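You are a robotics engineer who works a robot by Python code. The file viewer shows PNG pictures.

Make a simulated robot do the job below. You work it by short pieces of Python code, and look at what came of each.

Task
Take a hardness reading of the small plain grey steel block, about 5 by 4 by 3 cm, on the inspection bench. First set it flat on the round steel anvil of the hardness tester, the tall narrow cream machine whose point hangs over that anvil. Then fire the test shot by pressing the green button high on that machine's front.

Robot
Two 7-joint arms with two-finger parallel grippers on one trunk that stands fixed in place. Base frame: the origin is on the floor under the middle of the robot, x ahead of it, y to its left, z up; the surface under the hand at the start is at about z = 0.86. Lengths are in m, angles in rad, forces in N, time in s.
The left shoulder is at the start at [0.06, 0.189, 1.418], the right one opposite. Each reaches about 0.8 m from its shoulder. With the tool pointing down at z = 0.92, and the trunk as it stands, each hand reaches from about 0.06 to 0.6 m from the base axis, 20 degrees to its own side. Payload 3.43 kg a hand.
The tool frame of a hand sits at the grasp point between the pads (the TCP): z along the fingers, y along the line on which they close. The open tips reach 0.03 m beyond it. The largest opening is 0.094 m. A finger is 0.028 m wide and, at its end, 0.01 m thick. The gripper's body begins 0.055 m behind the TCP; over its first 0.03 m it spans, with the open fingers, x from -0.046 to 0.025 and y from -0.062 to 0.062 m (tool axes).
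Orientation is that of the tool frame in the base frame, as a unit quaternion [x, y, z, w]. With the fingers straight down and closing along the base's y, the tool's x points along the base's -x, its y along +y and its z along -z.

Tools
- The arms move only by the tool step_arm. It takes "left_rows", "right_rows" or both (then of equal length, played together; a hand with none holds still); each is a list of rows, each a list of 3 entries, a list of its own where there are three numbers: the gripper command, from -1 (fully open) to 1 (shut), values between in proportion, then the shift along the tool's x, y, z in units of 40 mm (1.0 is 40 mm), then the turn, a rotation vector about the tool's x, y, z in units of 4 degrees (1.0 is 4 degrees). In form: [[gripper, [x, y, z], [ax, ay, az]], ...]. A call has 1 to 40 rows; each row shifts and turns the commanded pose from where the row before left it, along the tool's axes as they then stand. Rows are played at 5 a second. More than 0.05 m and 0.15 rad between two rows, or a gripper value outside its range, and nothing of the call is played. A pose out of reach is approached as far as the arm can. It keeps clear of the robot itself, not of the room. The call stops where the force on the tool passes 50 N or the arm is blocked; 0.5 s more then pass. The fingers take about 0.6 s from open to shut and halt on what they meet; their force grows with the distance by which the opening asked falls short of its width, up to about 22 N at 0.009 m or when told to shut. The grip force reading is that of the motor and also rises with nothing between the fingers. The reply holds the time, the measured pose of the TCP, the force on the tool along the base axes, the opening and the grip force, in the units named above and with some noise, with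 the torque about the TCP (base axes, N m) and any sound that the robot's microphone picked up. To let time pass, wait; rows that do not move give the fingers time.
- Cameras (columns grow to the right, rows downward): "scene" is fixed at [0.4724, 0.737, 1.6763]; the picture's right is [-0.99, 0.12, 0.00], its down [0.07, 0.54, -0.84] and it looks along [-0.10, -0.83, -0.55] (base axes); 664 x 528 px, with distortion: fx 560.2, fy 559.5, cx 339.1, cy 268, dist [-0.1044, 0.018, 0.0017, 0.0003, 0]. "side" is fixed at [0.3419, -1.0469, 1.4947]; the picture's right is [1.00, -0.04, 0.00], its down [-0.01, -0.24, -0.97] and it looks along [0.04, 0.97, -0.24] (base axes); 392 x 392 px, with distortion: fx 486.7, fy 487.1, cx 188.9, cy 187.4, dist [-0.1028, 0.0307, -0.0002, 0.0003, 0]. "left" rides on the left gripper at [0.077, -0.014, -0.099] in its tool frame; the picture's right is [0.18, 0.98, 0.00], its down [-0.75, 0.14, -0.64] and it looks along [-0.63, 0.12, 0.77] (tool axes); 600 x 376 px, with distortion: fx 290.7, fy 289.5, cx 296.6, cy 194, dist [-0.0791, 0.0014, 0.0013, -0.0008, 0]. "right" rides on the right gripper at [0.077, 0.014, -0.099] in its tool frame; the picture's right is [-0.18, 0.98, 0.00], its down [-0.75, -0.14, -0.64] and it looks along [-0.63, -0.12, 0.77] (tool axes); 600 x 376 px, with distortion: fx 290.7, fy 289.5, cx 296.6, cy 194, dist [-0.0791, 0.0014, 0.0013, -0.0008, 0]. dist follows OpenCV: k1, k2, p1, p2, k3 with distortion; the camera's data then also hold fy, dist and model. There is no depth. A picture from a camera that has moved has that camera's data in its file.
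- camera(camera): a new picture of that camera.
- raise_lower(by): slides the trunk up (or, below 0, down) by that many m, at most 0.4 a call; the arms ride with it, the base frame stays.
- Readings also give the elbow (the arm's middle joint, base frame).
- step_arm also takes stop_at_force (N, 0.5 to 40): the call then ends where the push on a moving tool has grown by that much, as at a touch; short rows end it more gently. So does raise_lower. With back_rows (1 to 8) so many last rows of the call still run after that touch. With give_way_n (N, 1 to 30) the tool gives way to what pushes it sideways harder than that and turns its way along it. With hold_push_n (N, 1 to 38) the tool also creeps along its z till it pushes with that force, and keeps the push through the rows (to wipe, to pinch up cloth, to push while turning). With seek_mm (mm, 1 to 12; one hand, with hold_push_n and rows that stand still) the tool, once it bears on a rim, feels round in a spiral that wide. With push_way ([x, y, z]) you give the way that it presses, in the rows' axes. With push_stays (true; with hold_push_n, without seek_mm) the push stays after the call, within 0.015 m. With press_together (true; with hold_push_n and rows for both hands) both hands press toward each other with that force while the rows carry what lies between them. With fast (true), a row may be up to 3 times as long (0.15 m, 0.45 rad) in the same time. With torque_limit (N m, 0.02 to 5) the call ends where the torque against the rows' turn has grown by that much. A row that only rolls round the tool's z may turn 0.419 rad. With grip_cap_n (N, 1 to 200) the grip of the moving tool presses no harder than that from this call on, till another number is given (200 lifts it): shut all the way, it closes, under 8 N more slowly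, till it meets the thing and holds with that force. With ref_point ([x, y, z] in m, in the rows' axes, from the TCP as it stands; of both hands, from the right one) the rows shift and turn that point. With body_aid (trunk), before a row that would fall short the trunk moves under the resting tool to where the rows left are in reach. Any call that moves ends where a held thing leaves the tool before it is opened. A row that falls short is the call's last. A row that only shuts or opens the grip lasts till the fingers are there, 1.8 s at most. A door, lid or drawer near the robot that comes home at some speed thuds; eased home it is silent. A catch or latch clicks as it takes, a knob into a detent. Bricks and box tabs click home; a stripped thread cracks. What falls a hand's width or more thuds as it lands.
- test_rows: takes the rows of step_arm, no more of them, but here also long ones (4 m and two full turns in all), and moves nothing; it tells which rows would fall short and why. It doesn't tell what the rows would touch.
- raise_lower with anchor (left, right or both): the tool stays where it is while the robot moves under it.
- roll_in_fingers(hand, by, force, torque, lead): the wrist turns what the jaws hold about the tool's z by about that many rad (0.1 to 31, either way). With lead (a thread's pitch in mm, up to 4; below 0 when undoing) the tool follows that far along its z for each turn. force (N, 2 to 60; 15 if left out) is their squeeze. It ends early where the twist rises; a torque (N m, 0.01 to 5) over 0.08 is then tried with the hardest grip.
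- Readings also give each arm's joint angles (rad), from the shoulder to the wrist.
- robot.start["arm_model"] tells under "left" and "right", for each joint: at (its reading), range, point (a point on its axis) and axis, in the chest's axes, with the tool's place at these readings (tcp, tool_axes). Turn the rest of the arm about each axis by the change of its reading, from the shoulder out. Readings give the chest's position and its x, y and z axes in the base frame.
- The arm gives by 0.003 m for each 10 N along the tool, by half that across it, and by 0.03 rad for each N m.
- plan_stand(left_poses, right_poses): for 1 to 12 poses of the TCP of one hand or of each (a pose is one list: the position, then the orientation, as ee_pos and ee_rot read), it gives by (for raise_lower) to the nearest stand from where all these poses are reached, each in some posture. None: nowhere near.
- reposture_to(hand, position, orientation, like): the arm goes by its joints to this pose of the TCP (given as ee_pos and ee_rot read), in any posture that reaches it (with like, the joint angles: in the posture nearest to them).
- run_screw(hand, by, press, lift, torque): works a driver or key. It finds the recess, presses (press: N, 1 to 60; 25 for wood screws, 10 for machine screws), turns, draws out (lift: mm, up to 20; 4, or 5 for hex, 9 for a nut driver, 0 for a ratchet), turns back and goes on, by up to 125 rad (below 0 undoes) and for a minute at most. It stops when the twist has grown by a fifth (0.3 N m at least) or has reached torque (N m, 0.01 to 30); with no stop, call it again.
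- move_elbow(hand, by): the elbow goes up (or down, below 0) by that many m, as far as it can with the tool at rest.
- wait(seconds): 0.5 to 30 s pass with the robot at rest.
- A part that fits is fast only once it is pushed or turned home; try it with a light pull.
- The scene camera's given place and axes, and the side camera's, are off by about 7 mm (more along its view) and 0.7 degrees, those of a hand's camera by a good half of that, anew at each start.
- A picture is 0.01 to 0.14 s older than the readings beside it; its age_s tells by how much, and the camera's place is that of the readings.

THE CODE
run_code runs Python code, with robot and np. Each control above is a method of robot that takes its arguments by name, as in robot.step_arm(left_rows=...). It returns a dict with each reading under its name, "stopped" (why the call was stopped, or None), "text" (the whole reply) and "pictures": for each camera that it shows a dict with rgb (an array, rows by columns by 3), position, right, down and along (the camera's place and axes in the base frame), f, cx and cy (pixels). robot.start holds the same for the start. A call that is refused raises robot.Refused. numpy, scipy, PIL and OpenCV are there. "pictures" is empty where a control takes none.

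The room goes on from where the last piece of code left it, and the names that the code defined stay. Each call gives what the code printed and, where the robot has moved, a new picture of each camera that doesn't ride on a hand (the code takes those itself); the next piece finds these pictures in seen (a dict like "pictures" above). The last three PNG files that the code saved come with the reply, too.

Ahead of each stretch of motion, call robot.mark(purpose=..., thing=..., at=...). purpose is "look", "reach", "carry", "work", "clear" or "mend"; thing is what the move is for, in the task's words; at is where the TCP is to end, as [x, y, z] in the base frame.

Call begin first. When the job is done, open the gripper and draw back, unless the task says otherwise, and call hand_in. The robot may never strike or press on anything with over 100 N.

Request:
begin()

```text
The code runs in /workdir/runs/start0.
time_s: 0.0
left_ee_pos: [0.3478, 0.2264, 1.3701]
left_ee_rot: [0.001, 1.0, 0.0, -0.001]
left_contact_force: [0.0, 0.3, 0.4]
left_ft_torque: [-0.02, 0.01, -0.01]
left_finger_gap: 0.0941
left_gripper_force: 0.0
left_joint angles: [0.126, 0.115, -0.037, 2.232, 0.0, 0.833, -0.126]
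left_elbow: [0.1254, 0.1973, 1.7295]
right_ee_pos: [0.3437, -0.0654, 1.3959]
right_ee_rot: [-0.001, 1.0, 0.0, 0.001]
right_contact_force: [-0.1, 0.6, -0.2]
right_ft_torque: [-0.02, -0.01, 0.04]
right_finger_gap: 0.094
right_gripper_force: 0.1
right_joint angles: [-0.408, 0.147, -0.082, 2.128, 0.0, 0.949, 0.408]
right_elbow: [0.1237, -0.1606, 1.7293]
trunk travel left (down, up): [-0.99, 0.0]
chest position: [0.0026, 0.0001, 1.4192]
chest axes: [[1.0, 0.0, -0.0009], [0.0, 1.0, -0.0004], [0.0009, 0.0004, 1.0]]
at 0 s; pictures: scene, side
```

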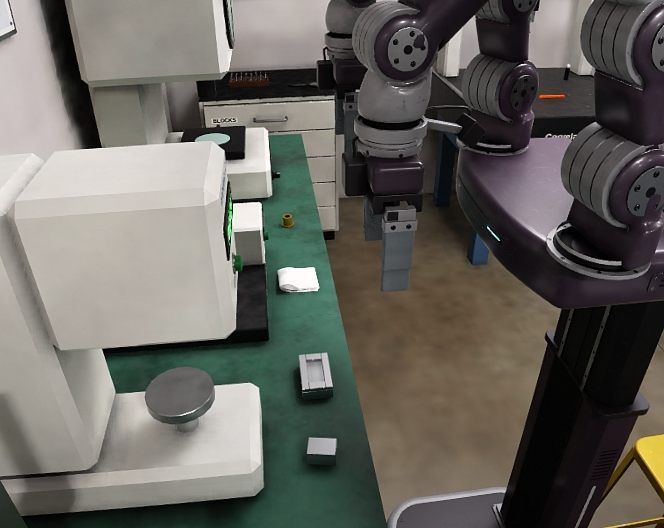

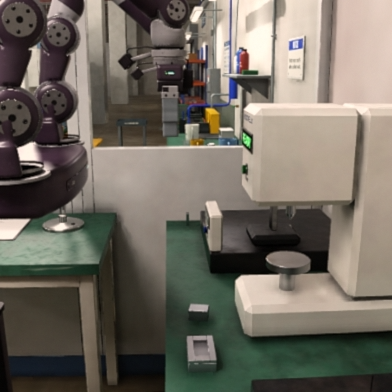

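```python
import cv2, os
from PIL import Image
print(robot.start.keys())
P=robot.start['pictures']
for k,v in P.items():
    print(k,{a:b for a,b in v.items() if a!='rgb'})
def save(rgb,name,s=1,box=None):
    im=Image.fromarray(np.asarray(rgb).astype(np.uint8))
    if box: im=im.crop(box)
    im=im.resize((int(im.width*s),int(im.height*s)),Image.BICUBIC)
    im.save(name)
save(P['scene']['rgb'],'scene.png',2)
save(P['side']['rgb'],'side.png',3)
l=robot.camera(camera='left'); r=robot.camera(camera='right')
print(l['text'])
L=l['pictures']['left'];R=r['pictures']['right']
print({a:b for a,b in L.items() if a!='rgb'})
save(np.vstack([L['rgb'],R['rgb']]),'hands.png',2)
print(robot.start['arm_model'])
```

```text
dict_keys(['stopped', 'text', 'time_s', 'left_ee_pos', 'left_ee_rot', 'left_contact_force', 'left_ft_torque', 'left_finger_gap', 'left_gripper_force', 'left_joint angles', 'left_elbow', 'right_ee_pos', 'right_ee_rot', 'right_contact_force', 'right_ft_torque', 'right_finger_gap', 'right_gripper_force', 'right_joint angles', 'right_elbow', 'trunk travel left (down, up)', 'chest position', 'chest axes', 'pictures', 'arm_model'])
scene {'position': array([0.4724, 0.737 , 1.6763]), 'right': array([-0.9924,  0.123 ,  0.    ]), 'down': array([ 0.0673,  0.5432, -0.8369]), 'along': array([-0.103 , -0.8306, -0.5473]), 'f': 560.2, 'cx': 339.1, 'cy': 268.0, 'fy': 559.5, 'dist': array([-0.1044,  0.018 ,  0.0017,  0.0003,  0.    ]), 'model': 'radial', 'age_s': 0.033}
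right {'position': array([ 0.2668, -0.051 ,  1.4955]), 'right': array([ 0.1849,  0.9828, -0.0011]), 'down': array([ 0.7533, -0.141 ,  0.6425]), 'along': array([ 0.6313, -0.1196, -0.7663]), 'f': 290.7, 'cx': 296.6, 'cy': 194.0, 'fy': 289.5, 'dist': array([-0.0791,  0.0014,  0.0013, -0.0008,  0.    ]), 'model': 'radial', 'age_s': 0.053}
left {'position': array([0.27  , 0.2106, 1.4691]), 'right': array([-1.847e-01,  9.828e-01,  5.000e-04]), 'down': array([0.7536, 0.1413, 0.6419]), 'along': array([ 0.6309,  0.1189, -0.7667]), 'f': 290.7, 'cx': 296.6, 'cy': 194.0, 'fy': 289.5, 'dist': array([-0.0791,  0.0014,  0.0013, -0.0008,  0.    ]), 'model': 'radial', 'age_s': 0.047}
side {'position': array([ 0.3419, -1.0469,  1.4947]), 'right': array([ 0.9992, -0.0402,  0.    ]), 'down': array([-0.0096, -0.2389, -0.971 ]), 'along': array([ 0.039 ,  0.9702, -0.2391]), 'f': 486.7, 'cx': 188.9, 'cy': 187.4, 'fy': 487.1, 'dist': array([-0.1028,  0.0307, -0.0002,  0.0003,  0.    ]), 'model': 'radial', 'age_s': 0.059}
taken
{'position': array([0.27  , 0.2106, 1.4691]), 'right': array([-1.847e-01,  9.828e-01,  5.000e-04]), 'down': array([0.7536, 0.1413, 0.6419]), 'along': array([ 0.6309,  0.1189, -0.7667]), 'f': 290.7, 'cx': 296.6, 'cy': 194.0, 'fy': 289.5, 'dist': array([-0.0791,  0.0014,  0.0013, -0.0008,  0.    ]), 'model': 'radial', 'age_s': 0.047}
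{'left': {'at': [0.12584, 0.11467, -0.03718, 2.23158, -0.00017, 0.83252, -0.12584], 'range': [[-2.25147, 2.25147], [-0.31416, 2.70526], [-0.45379, 1.65806], [0.03491, 2.56563], [-2.86234, 2.86234], [-2.00713, 0.95993], [-3.00197, 3.00197]], 'point': [[0.0589, 0.1883, -0.0995], [0.0588, 0.1883, 0.0005], [0.0767, 0.1905, 0.1583], [0.123, 0.1963, 0.3139], [0.2097, 0.2073, 0.2814], [0.3448, 0.2244, 0.1577], [0.3448, 0.2245, 0.0877]], 'axis': [[-0.0009, -0.0004, 1.0], [-0.1256, 0.9921, 0.0003], [-0.1256, 0.9921, 0.0003], [-0.1256, 0.9921, 0.0003], [-0.7343, -0.0931, 0.6724], [-0.1255, 0.9921, 0.0003], [-0.0008, -0.0004, 1.0]], 'slides': [False, False, False, False, False, False, False], 'tcp': [0.3449, 0.2245, -0.0473], 'tool_axes': [[-1.0, 0.0, -0.0008], [0.0, 1.0, 0.0004], [0.0008, 0.0004, -1.0]]}, 'right': {'at': [-0.40823, 0.14696, -0.08133, 2.12703, 0.0, 0.94911, 0.40823], 'range': [[-2.25147, 2.25147], [-0.31416, 2.70526], [-0.45379, 1.65806], [0.03491, 2.56563], [-2.86234, 2.86234], [-2.00713, 0.95993], [-3.00197, 3.00197]], 'point': [[0.0589, -0.1893, -0.0996], [0.0588, -0.1894, 0.0004], [0.08, -0.1802, 0.1575], [0.1211, -0.1624, 0.3136], [0.2043, -0.1264, 0.2915], [0.3416, -0.067, 0.1845], [0.3416, -0.067, 0.1145]], 'axis': [[0.0009, 0.0004, -1.0], [-0.397, 0.9178, 0.0], [-0.397, 0.9178, 0.0], [-0.397, 0.9178, 0.0], [0.7465, 0.3229, -0.5817], [-0.397, 0.9178, 0.0], [0.0008, 0.0003, -1.0]], 'slides': [False, False, False, False, False, False, False], 'tcp': [0.3418, -0.067, -0.0205], 'tool_axes': [[-1.0, 0.0, -0.0008], [0.0, 1.0, 0.0003], [0.0008, 0.0003, -1.0]]}}
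at 0 s; pictures: scene.png, side.png, hands.png
```

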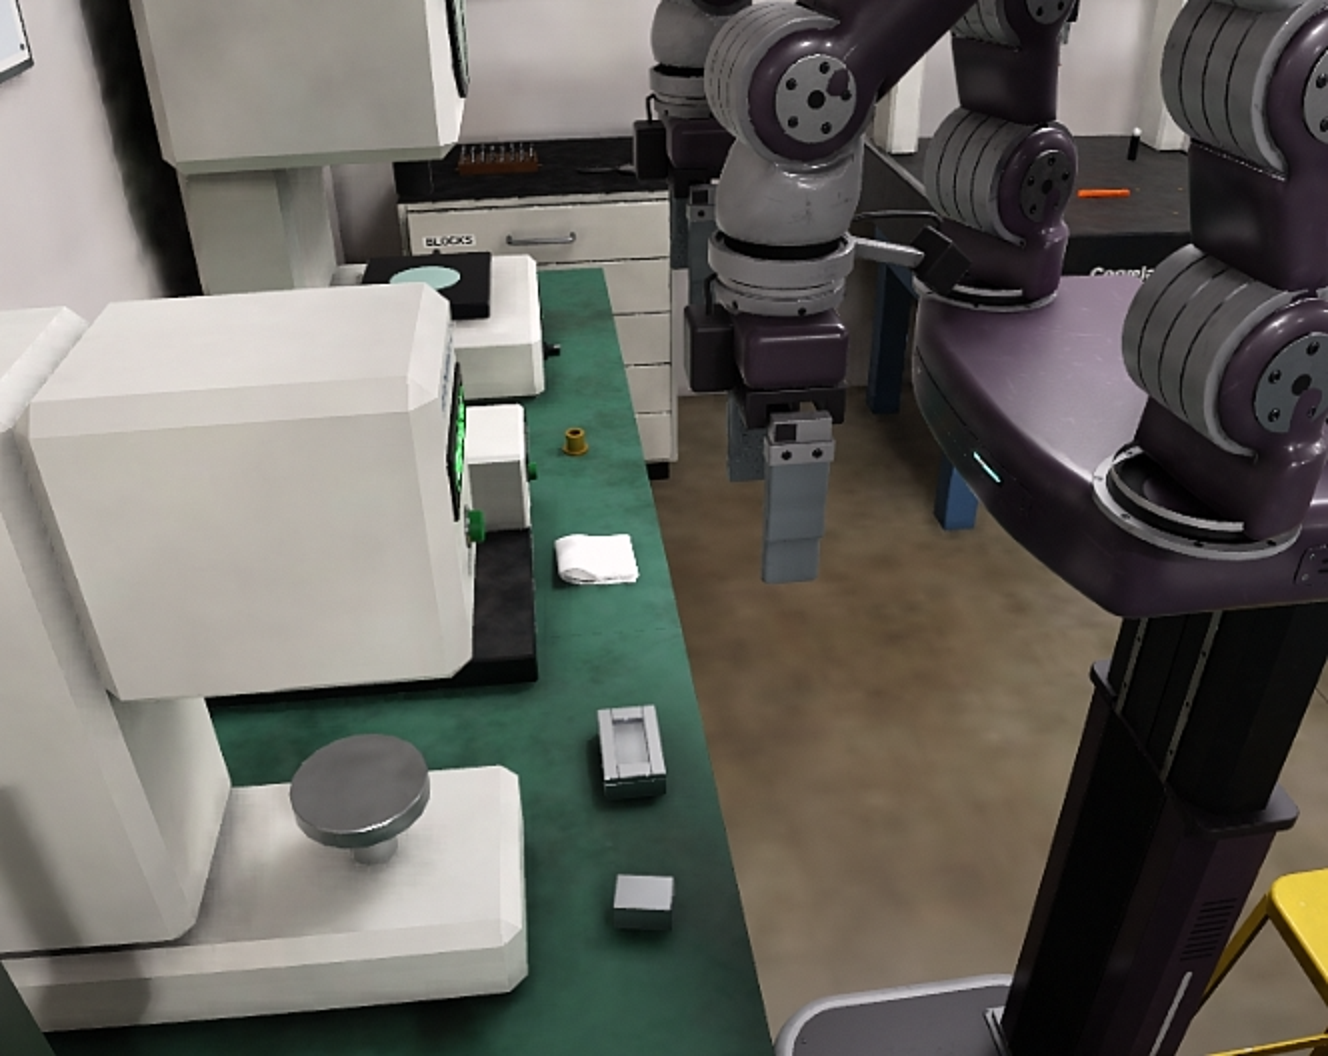

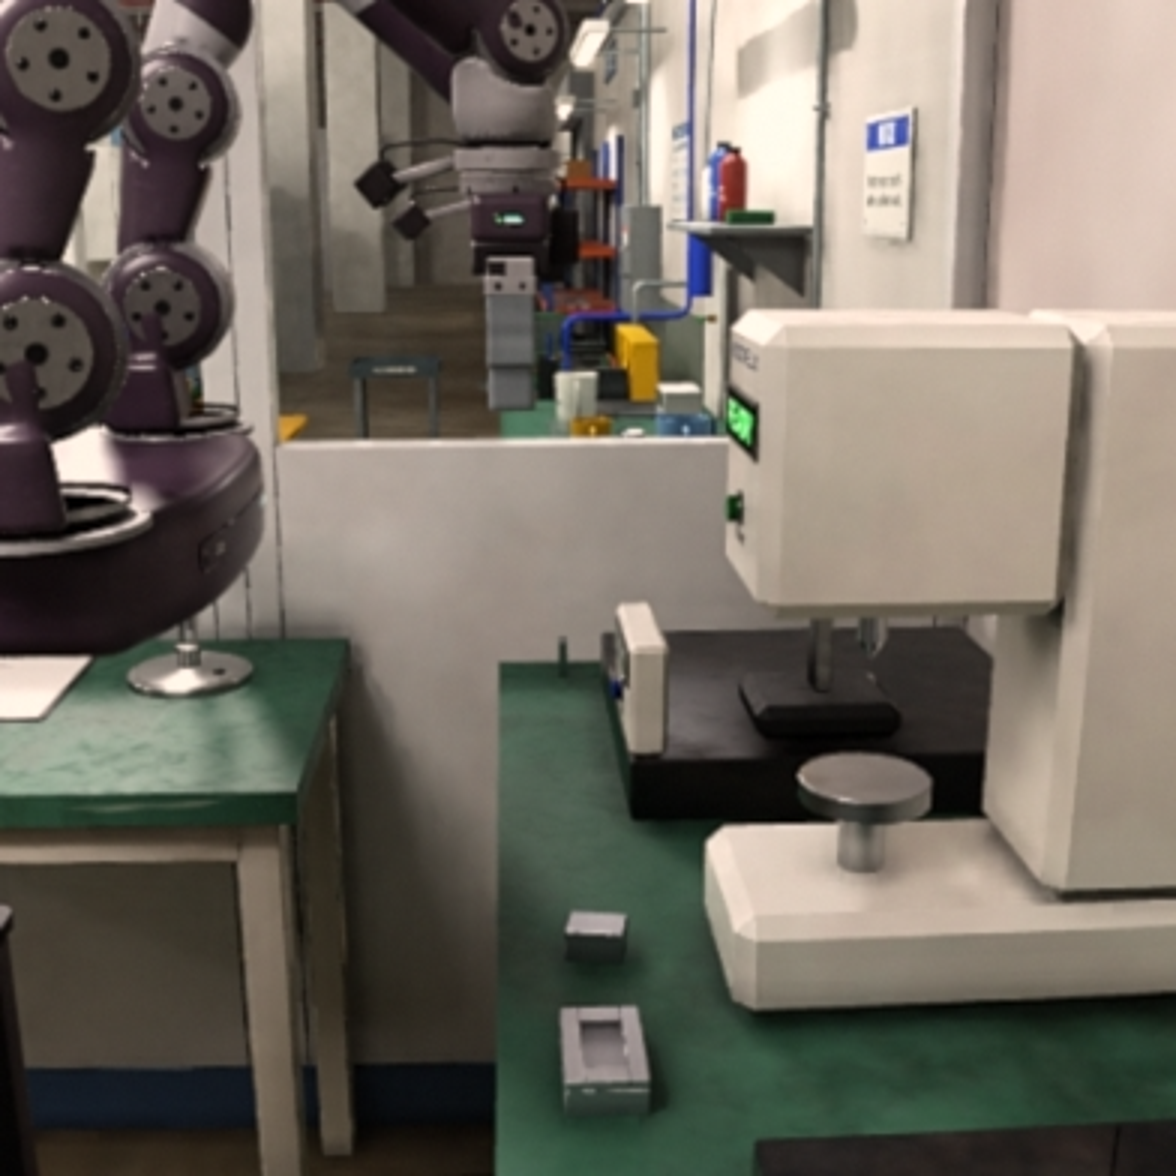

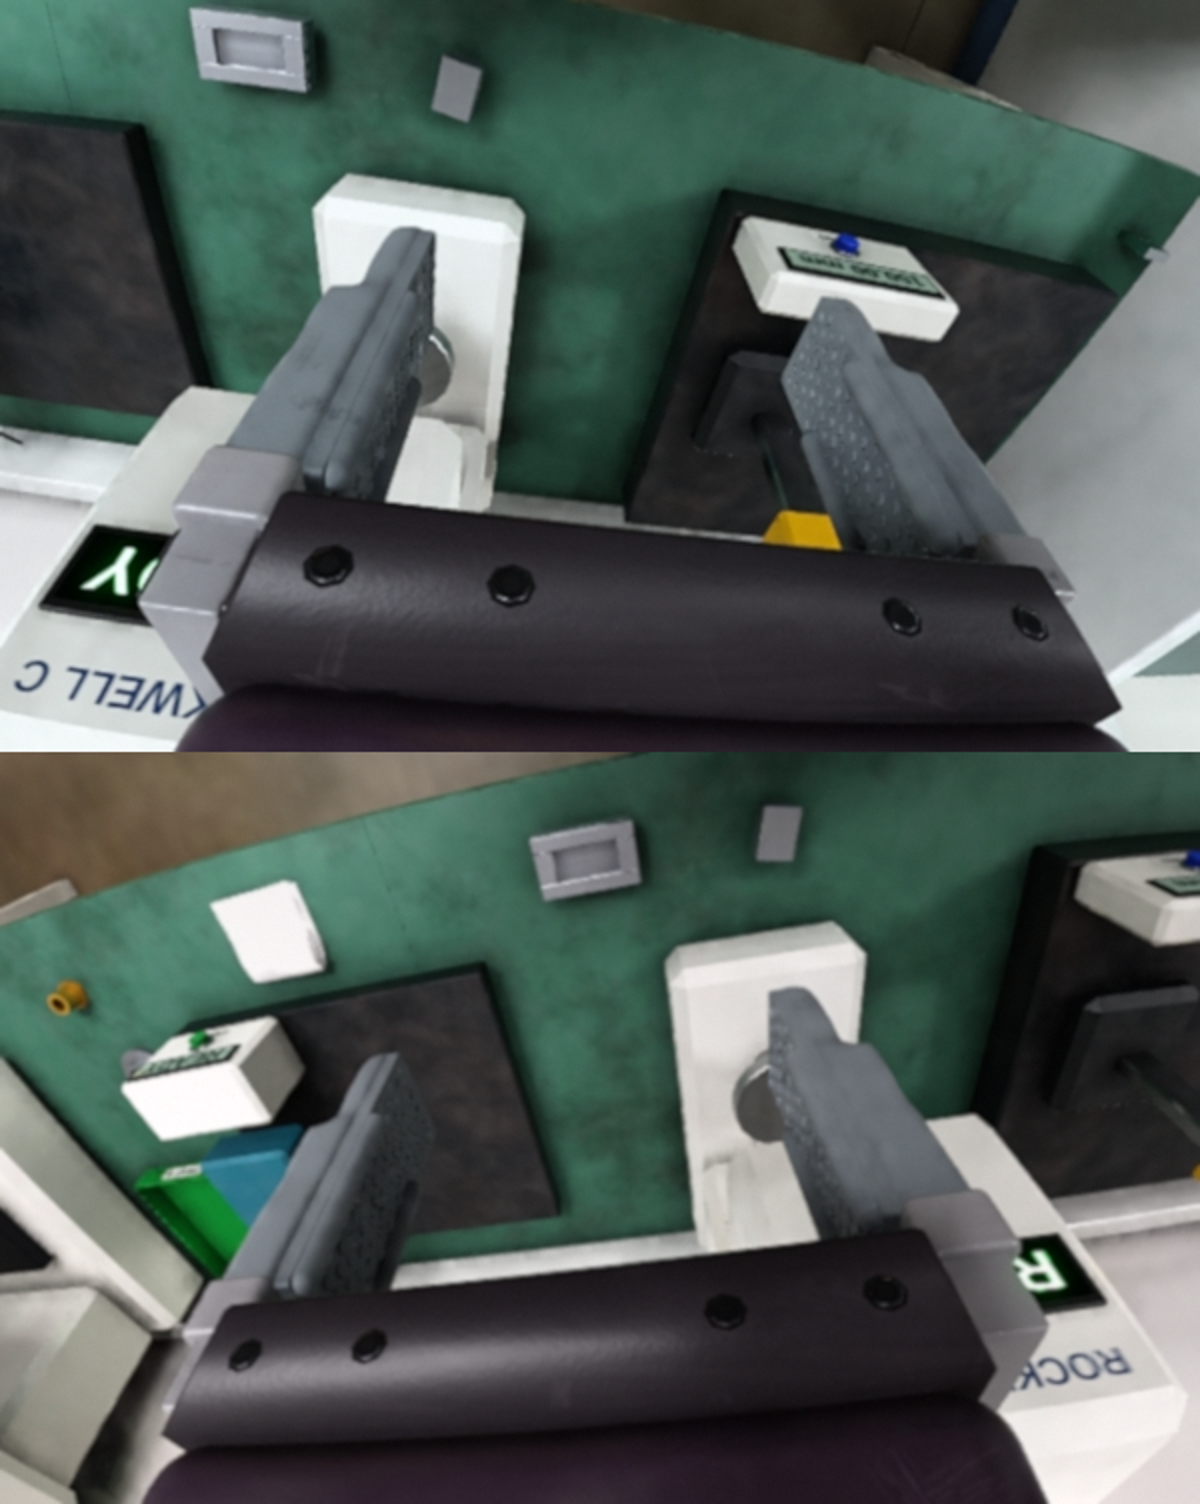

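```python
from scipy.spatial.transform import Rotation as Rot
from PIL import ImageDraw
def K(c): return np.array([[c['f'],0,c['cx']],[0,c['fy'],c['cy']],[0,0,1.]])
def Rm(c): return np.array([c['right'],c['down'],c['along']])
def ray(c,u,v):
    p=cv2.undistortPointsIter(np.array([[[u,v]]],float),K(c),np.array(c['dist']),None,None,(3,100,1e-10))[0,0]
    d=Rm(c).T@np.array([p[0],p[1],1]);return np.array(c['position']),d/np.linalg.norm(d)
def proj(c,X):
    X=np.atleast_2d(X).astype(float);q=(X-c['position'])@Rm(c).T
    return cv2.projectPoints(q,np.zeros(3),np.zeros(3),K(c),np.array(c['dist']))[0][:,0]
def onz(c,u,v,z):
    o,d=ray(c,u,v);return o+d*(z-o[2])/d[2]
def tri(*obs):
    A=np.zeros((3,3));b=np.zeros(3)
    for c,u,v in obs:
        o,d=ray(c,u,v);M=np.eye(3)-np.outer(d,d);A+=M;b+=M@o
    X=np.linalg.solve(A,b)
    return X,[np.round(proj(c,X)[0]-[u,v],1) for c,u,v in obs]
def zoom(c,box,s,step=10):
    im=Image.fromarray(np.asarray(c['rgb']).astype(np.uint8)).crop(box)
    im=im.resize((im.width*s,im.height*s),Image.BICUBIC);d=ImageDraw.Draw(im)
    for u in range(-(-box[0]//step)*step,box[2],step):
        x=(u-box[0]+.5)*s;d.line([x,0,x,8],fill=(255,255,0));d.text((x+2,8),str(u),fill=(255,0,0))
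    for v in range(-(-box[1]//step)*step,box[3],step):
        y=(v-box[1]+.5)*s;d.line([0,y,8,y],fill=(255,255,0));d.text((10,y-4),str(v),fill=(255,0,0))
    for u in range(-(-box[0]//step)*step,box[2],step):
        for v in range(-(-box[1]//step)*step,box[3],step):
            x=(u-box[0]+.5)*s;y=(v-box[1]+.5)*s;d.ellipse([x-1,y-1,x+1,y+1],fill=(255,0,0))
    return im
def hcat(ims):
    o=Image.new('RGB',(sum(i.width for i in ims),max(i.height for i in ims)));x=0
    for i in ims:o.paste(i,(x,0));x+=i.width
    return o
S0=P['scene'];D0=P['side'];L0=L;R0=R
hcat([zoom(S0,(295,425,350,475),12),zoom(D0,(178,292,222,332),15)]).save('a.png')
hcat([zoom(L0,(205,18,255,70),12),zoom(R0,(365,15,415,67),12)]).save('b.png')
zoom(D0,(225,90,345,300),6).save('c.png')
```

```text
at 0 s; pictures: a.png, b.png, c.png
```

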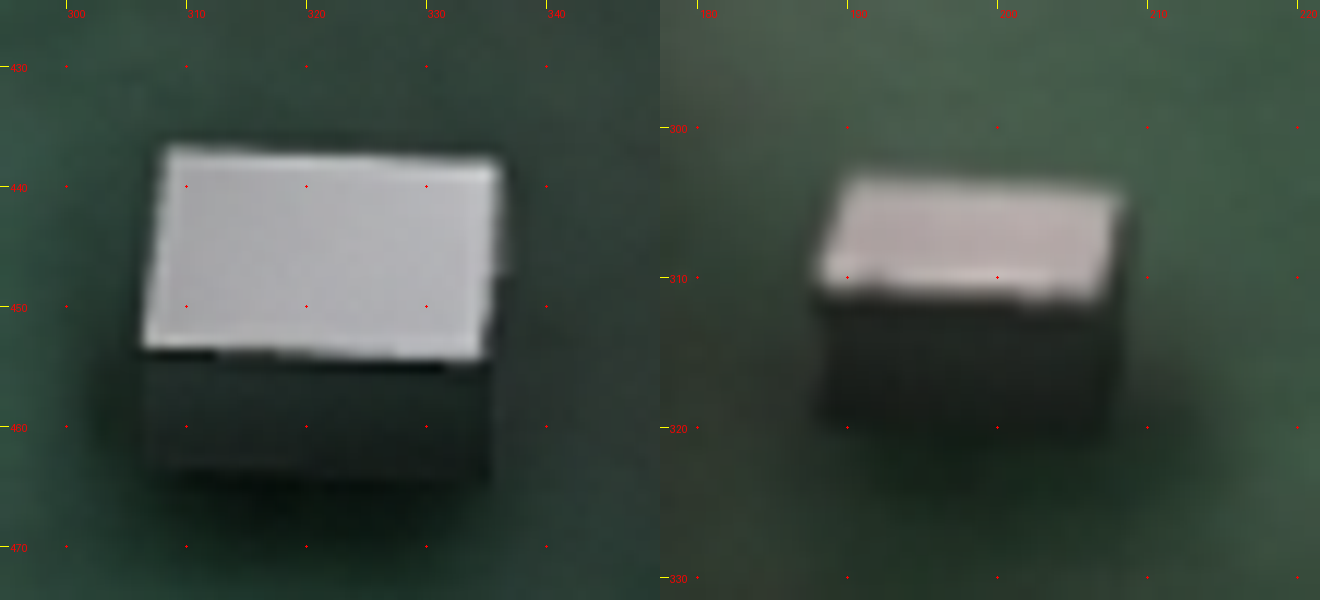

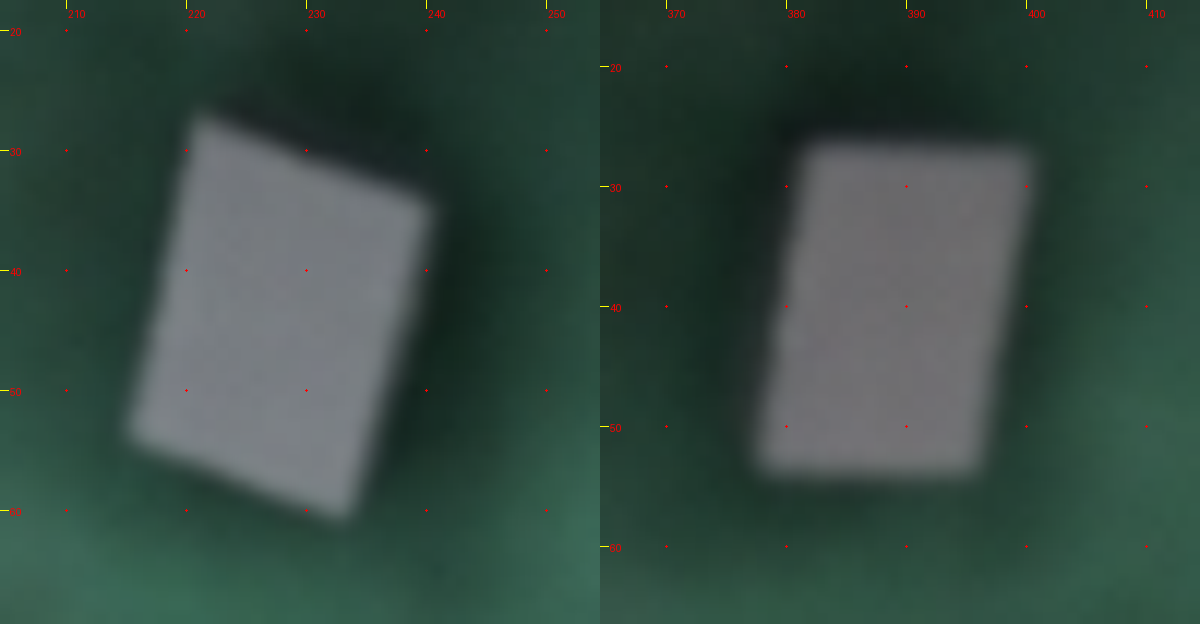

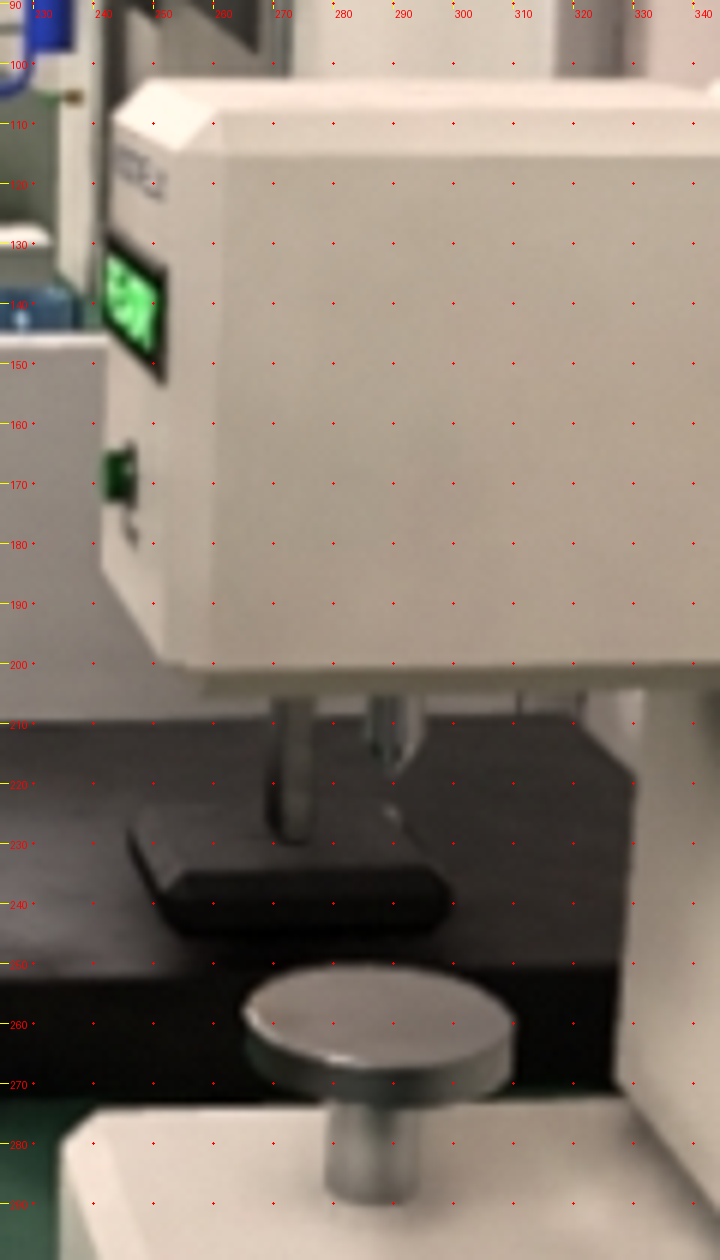

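```python
np.set_printoptions(precision=4,suppress=True)
blk={'--':[(336.2,437.8),(187.6,310.8),(220.8,26.6),(381.4,26.3)],
'-+':[(334.8,454.5),(190,303.2),(240.8,34.2),(400.8,26.8)],
'++':[(306.3,453.4),(208.5,304.2),(233.6,61.3),(396.2,54.3)],
'+-':[(308.2,436.6),(206.8,311.6),(214.8,54.1),(377.2,54.1)]}
cs=[S0,D0,L0,R0]
for k,v in blk.items():
    print(k,*tri(*[(c,*p) for c,p in zip(cs,v)]))
    print('   ',[onz(c,*p,0.89)[:2] for c,p in zip(cs,v)])
zoom(S0,(130,340,280,510),7).save('a.png')
zoom(S0,(180,135,280,350),6).save('b.png')
hcat([zoom(L0,(140,75,280,265),5),zoom(R0,(320,75,460,265),5)]).save('c.png')
```

```text
-- [0.3892 0.089  0.8872] [array([4.6, 1.9]), array([ 1.9, -0.2]), array([-2.8,  1.7]), array([ 0.5, -0.5])]
    [array([0.3968, 0.0861]), array([0.3839, 0.0828]), array([0.385 , 0.0944]), array([0.3893, 0.0874])]
-+ [0.396  0.1259 0.8892] [array([4.7, 1.8]), array([ 1.5, -0. ]), array([-2.9,  1.8]), array([ 0.9, -0.2])]
    [array([0.4035, 0.1218]), array([0.3919, 0.1245]), array([0.3919, 0.131 ]), array([0.3958, 0.1239])]
++ [0.4453 0.1172 0.8898] [array([4. , 1.4]), array([ 1.8, -0. ]), array([-2.2,  1.1]), array([ 0.9, -0.4])]
    [array([0.4518, 0.1136]), array([0.4405, 0.1167]), array([0.4426, 0.1211]), array([0.4457, 0.1153])]
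+- [0.4387 0.0801 0.8881] [array([4.1, 1.5]), array([ 2.1, -0.1]), array([-2.5,  1.2]), array([ 1. , -0.7])]
    [array([0.4456, 0.0774]), array([0.4329, 0.0765]), array([0.4352, 0.0852]), array([0.4393, 0.0778])]
at 0 s; pictures: a.png, b.png, c.png
```

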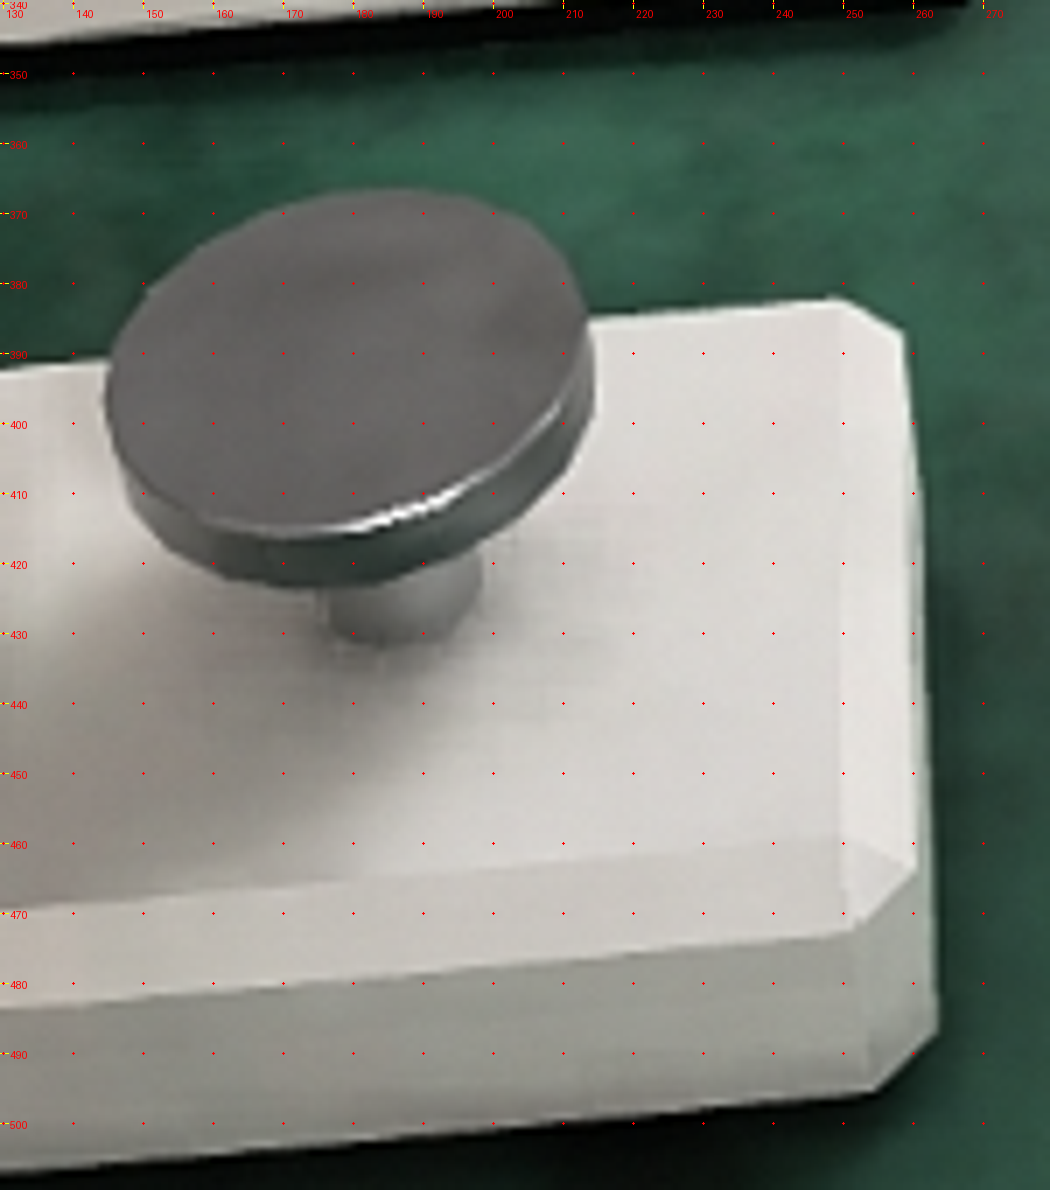

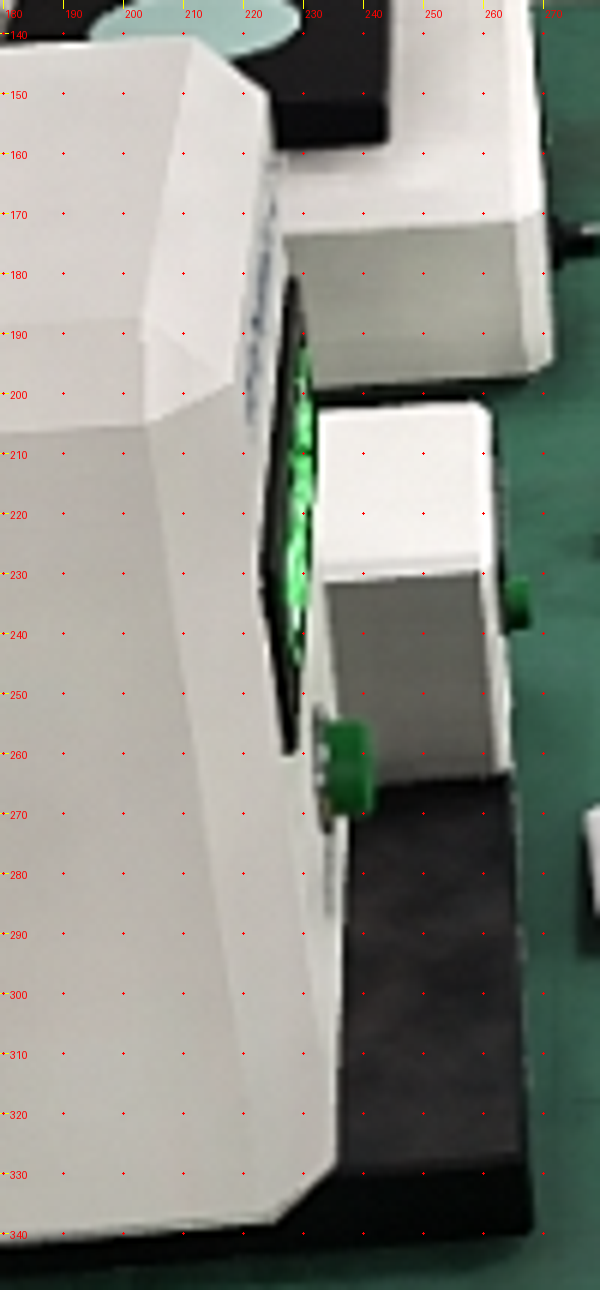

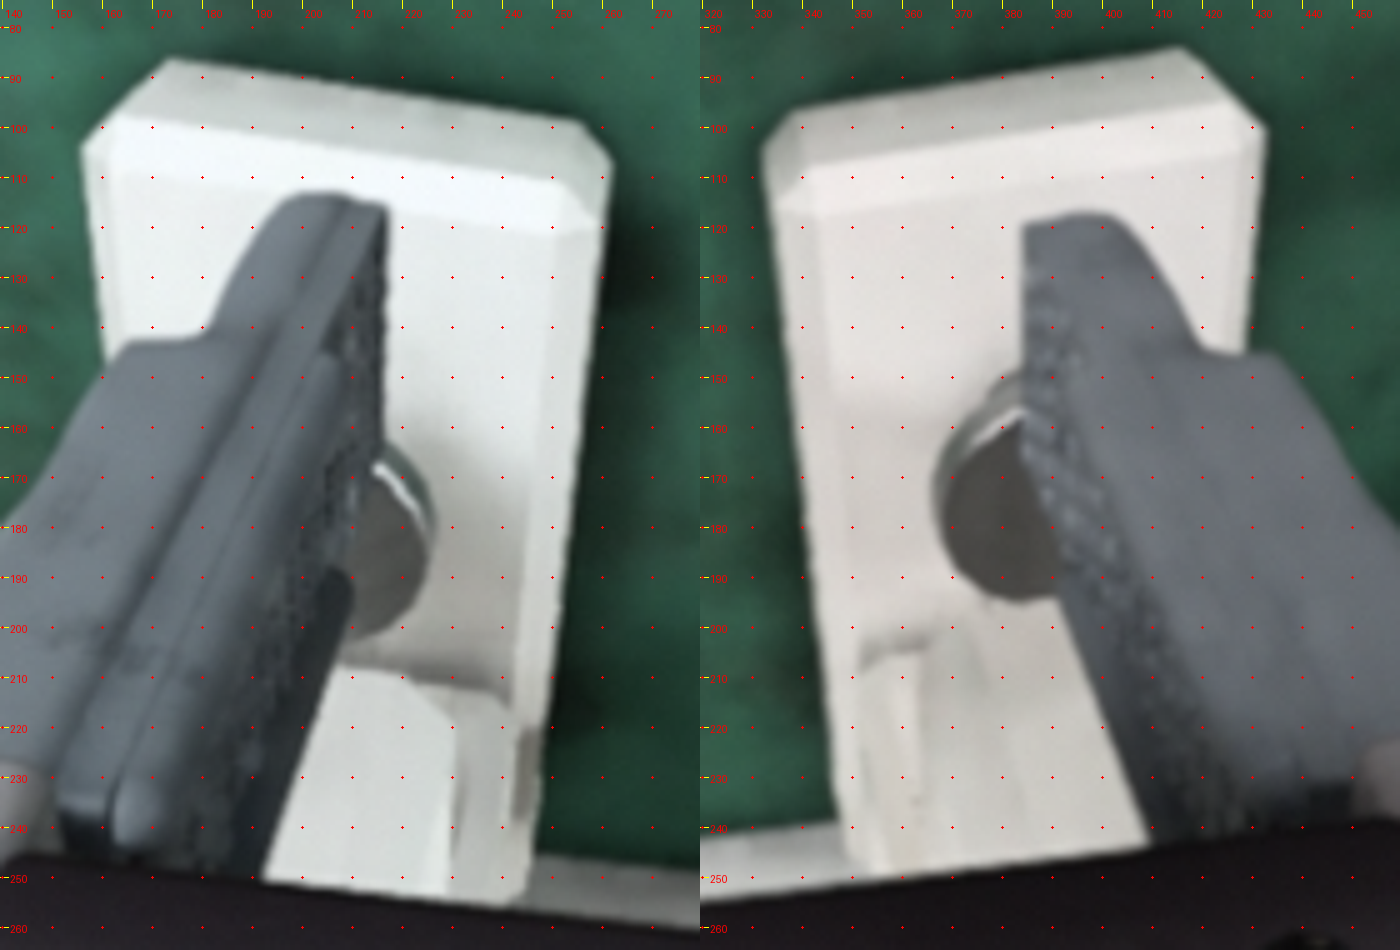

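```python
print('anvil',tri((S0,179,391.2),(D0,287.7,258.7)))
print('button face',tri((S0,241,262),(D0,242,169)))
print('button base',tri((S0,233.5,262),(D0,246.5,169)))
A,_=tri((S0,179,391.2),(D0,287.7,258.7))
def ony(c,u,v,y):
    o,d=ray(c,u,v);return o+d*(y-o[1])/d[1]
for n,p in dict(aL=(265,258),aR=(310.3,259.5),tip=(289.5,225),tip2=(289.5,219),shaft=(290,205)).items(): print(n,ony(D0,*p,A[1]))
for n,p in dict(hb=(258,205.5),hb2=(260,200.5),hf=(251,199.5),ht=(254,114.5),col=(330,219)).items(): print(n,ony(D0,*p,A[1]-.07))
print('head top front -y',tri((S0,224,150),(D0,254,114.5)))
print('head top front +y',tri((S0,218.5,198),(D0,243.3,109.3)))
print('head bot front +y',tri((S0,235.5,328),(D0,241.5,184)))
print('base',tri((S0,260.5,463),(D0,234.5,280),(L0,251.5,111),(R0,426,94)))
print('base bot',tri((S0,263.5,487),(L0,255.5,98.5),(R0,415.5,83.7)))
print('base -y',tri((S0,258.5,387),(L0,162.5,97),(R0,341,108)))
hcat([zoom(S0,(320,0,500,300),4,20),zoom(D0,(110,0,200,145),7)]).save('a.png')
```

```text
anvil (array([0.6421, 0.0836, 1.0303]), [array([3.5, 0.8]), array([ 2.1, -0.7])])
button face (array([0.5201, 0.0805, 1.2623]), [array([4.8, 1. ]), array([ 2.7, -0.7])])
button base (array([0.5306, 0.0797, 1.2625]), [array([4.7, 1.1]), array([ 2.6, -0.8])])
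aL [0.5786 0.0836 1.0317]
aR [0.6952 0.0836 1.025 ]
tip [0.6365 0.0836 1.1179]
tip2 [0.6356 0.0836 1.1334]
shaft [0.635  0.0836 1.1693]
hb [0.5426 0.0136 1.1892]
hb2 [0.5467 0.0136 1.201 ]
hf [0.526  0.0136 1.2036]
ht [0.527  0.0136 1.3959]
col [0.7138 0.0136 1.1542]
head top front -y (array([0.5328, 0.0148, 1.3988]), [array([4.4, 2.1]), array([ 2.6, -1.4])])
head top front +y (array([0.5313, 0.1599, 1.3979]), [array([5.5, 2.1]), array([ 2.4, -1.1])])
head bot front +y (array([0.5311, 0.1549, 1.2076]), [array([4.9, 0.8]), array([ 2.5, -0.6])])
base (array([0.5194, 0.1648, 0.9362]), [array([4.7, 1.7]), array([ 1.8, -0.1]), array([-1.9,  0.9]), array([0.9, 0.3])])
base bot (array([0.522 , 0.1644, 0.8709]), [array([3.3, 2.3]), array([-2.3,  1.7]), array([0.5, 0.7])])
base -y (array([ 0.5237, -0.0077,  0.9317]), [array([2.9, 2. ]), array([-1.5,  1.9]), array([-0.1,  1. ])])
at 0 s; pictures: a.png
```

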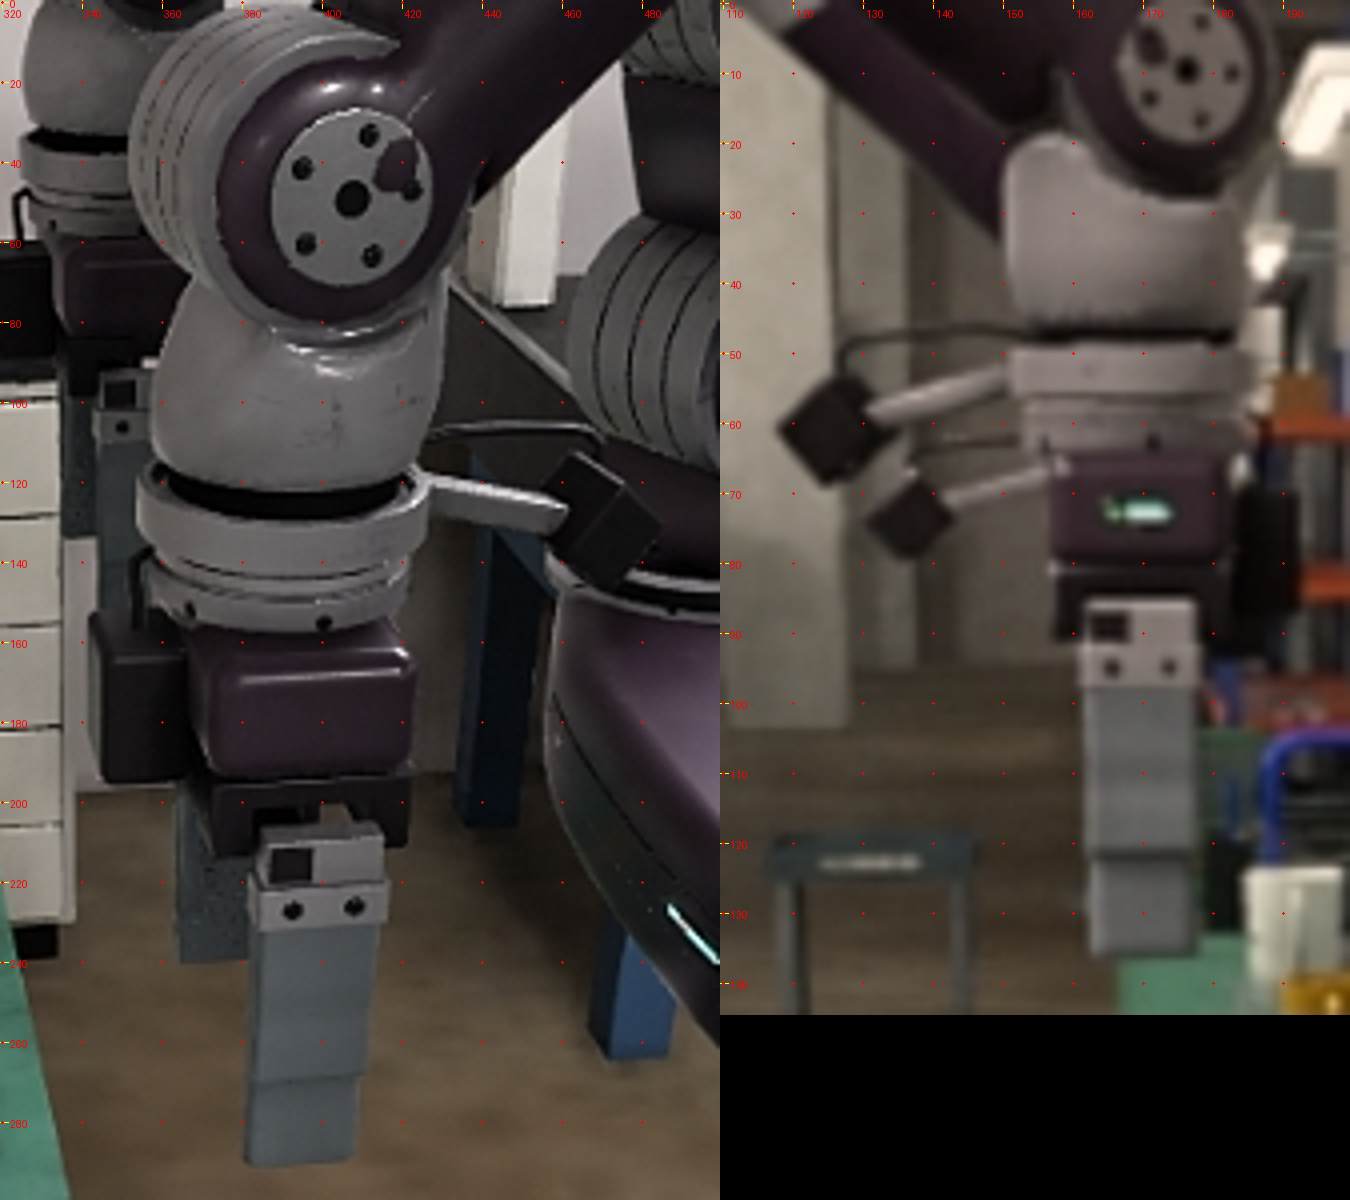

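```python
print('bench edge',onz(S0,385,520,.86),onz(S0,345,330,.86),onz(D0,166,300,.86),onz(D0,165.5,380,.86))
print('other block',onz(S0,332,388,.89),onz(S0,301,390,.89))
def ori(tilt,yaw):
    t=np.radians(tilt)
    M=np.array([[-np.cos(t),0,-np.sin(t)],[0,1,0],[np.sin(t),0,-np.cos(t)]]).T
    return Rot.from_euler('z',yaw,degrees=True)*Rot.from_matrix(M)
def rows_from(p,Rr,poses,grips):
    rows=[];p=np.array(p,float)
    for (q,Q),g in zip(poses,grips):
        rows.append([float(g),(Rr.inv().apply(q-p)/0.04).tolist(),((Rr.inv()*Q).as_rotvec()/np.radians(4)).tolist()])
        p,Rr=q,Q
    return rows
def ease(n):
    t=np.arange(1,n+1)/n;return 3*t**2-2*t**3
def bez(pts,s):
    pts=[np.array(p,float) for p in pts]
    while len(pts)>1: pts=[a*(1-s)+b*s for a,b in zip(pts,pts[1:])]
    return pts[0]
def curve(pts,Ra,Rb,n):
    ss=np.linspace(0,1,400);X=np.array([bez(pts,s) for s in ss]);l=np.r_[0,np.cumsum(np.linalg.norm(np.diff(X,axis=0),axis=1))]
    w=(Ra.inv()*Rb).as_rotvec()
    return [(bez(pts,np.interp(e*l[-1],l,ss)),Ra*Rot.from_rotvec(w*e)) for e in ease(n)]
def pose(r): return np.array(r['left_ee_pos']),Rot.from_quat(r['left_ee_rot'])
p0,Q0=pose(robot.start)
Qg=ori(65,-10)
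u=np.array([np.cos(np.radians(-10)),np.sin(np.radians(-10)),0])
B=np.array([0.417,0.103,0.89])
G=B-0.015*u
pre=G-0.04*u+[0,0,0.05]
path1=curve([p0,[0.345,0.13,1.1],pre],Q0,Qg,18)
print(robot.test_rows(left_rows=rows_from(p0,Q0,path1,[-1]*18))['text'])
An=np.array([0.642,0.083,1.06])-0.015*u
rest=[(G,Qg),(G+[0,0,.1],Qg),(G+[0.05,0,.18],Qg),(An+[0,0,.015],Qg),(An,Qg),(An-0.1*u,Qg),(An-0.19*u+[0,0,.05],Qg),(np.array([0.44,0.085,1.2]),ori(80,-8)),(np.array([0.455,0.083,1.262]),ori(90,0)),(np.array([0.497,0.083,1.262]),ori(90,0))]
print(robot.test_rows(left_rows=rows_from(p0,Q0,path1+rest,[-1]*28))['text'])
```

```text
bench edge [0.3366 0.2369 0.86  ] [ 0.3372 -0.2438  0.86  ] [0.3275 0.2045 0.86  ] [ 0.328  -0.1634  0.86  ]
other block [ 0.3904 -0.0361  0.89  ] [ 0.4504 -0.038   0.89  ]
left hand would fall short: row 7, 9, 10, 11, 12, 13, 14, 16, 17 (row 7: joint 2 at its end (1 is at the shoulder); short by 0.009 m and 0.017 rad; another posture of the arm reaches the last pose; with body_aid the robot looks for a place from which the rows are in reach)
left hand would fall short: row 7, 8, 9, 10, 11, 12, 13, 14, 15, 16, 17, 18, 19, 20, 21, 22, 23, 24, 25, 26, 27, 28 (row 7: joint 2 at its end (1 is at the shoulder); short by 0.009 m and 0.017 rad; another posture of the arm reaches the last pose; with body_aid the robot looks for a place from which the rows are in reach)
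at 0 s; pictures: scene, side
```

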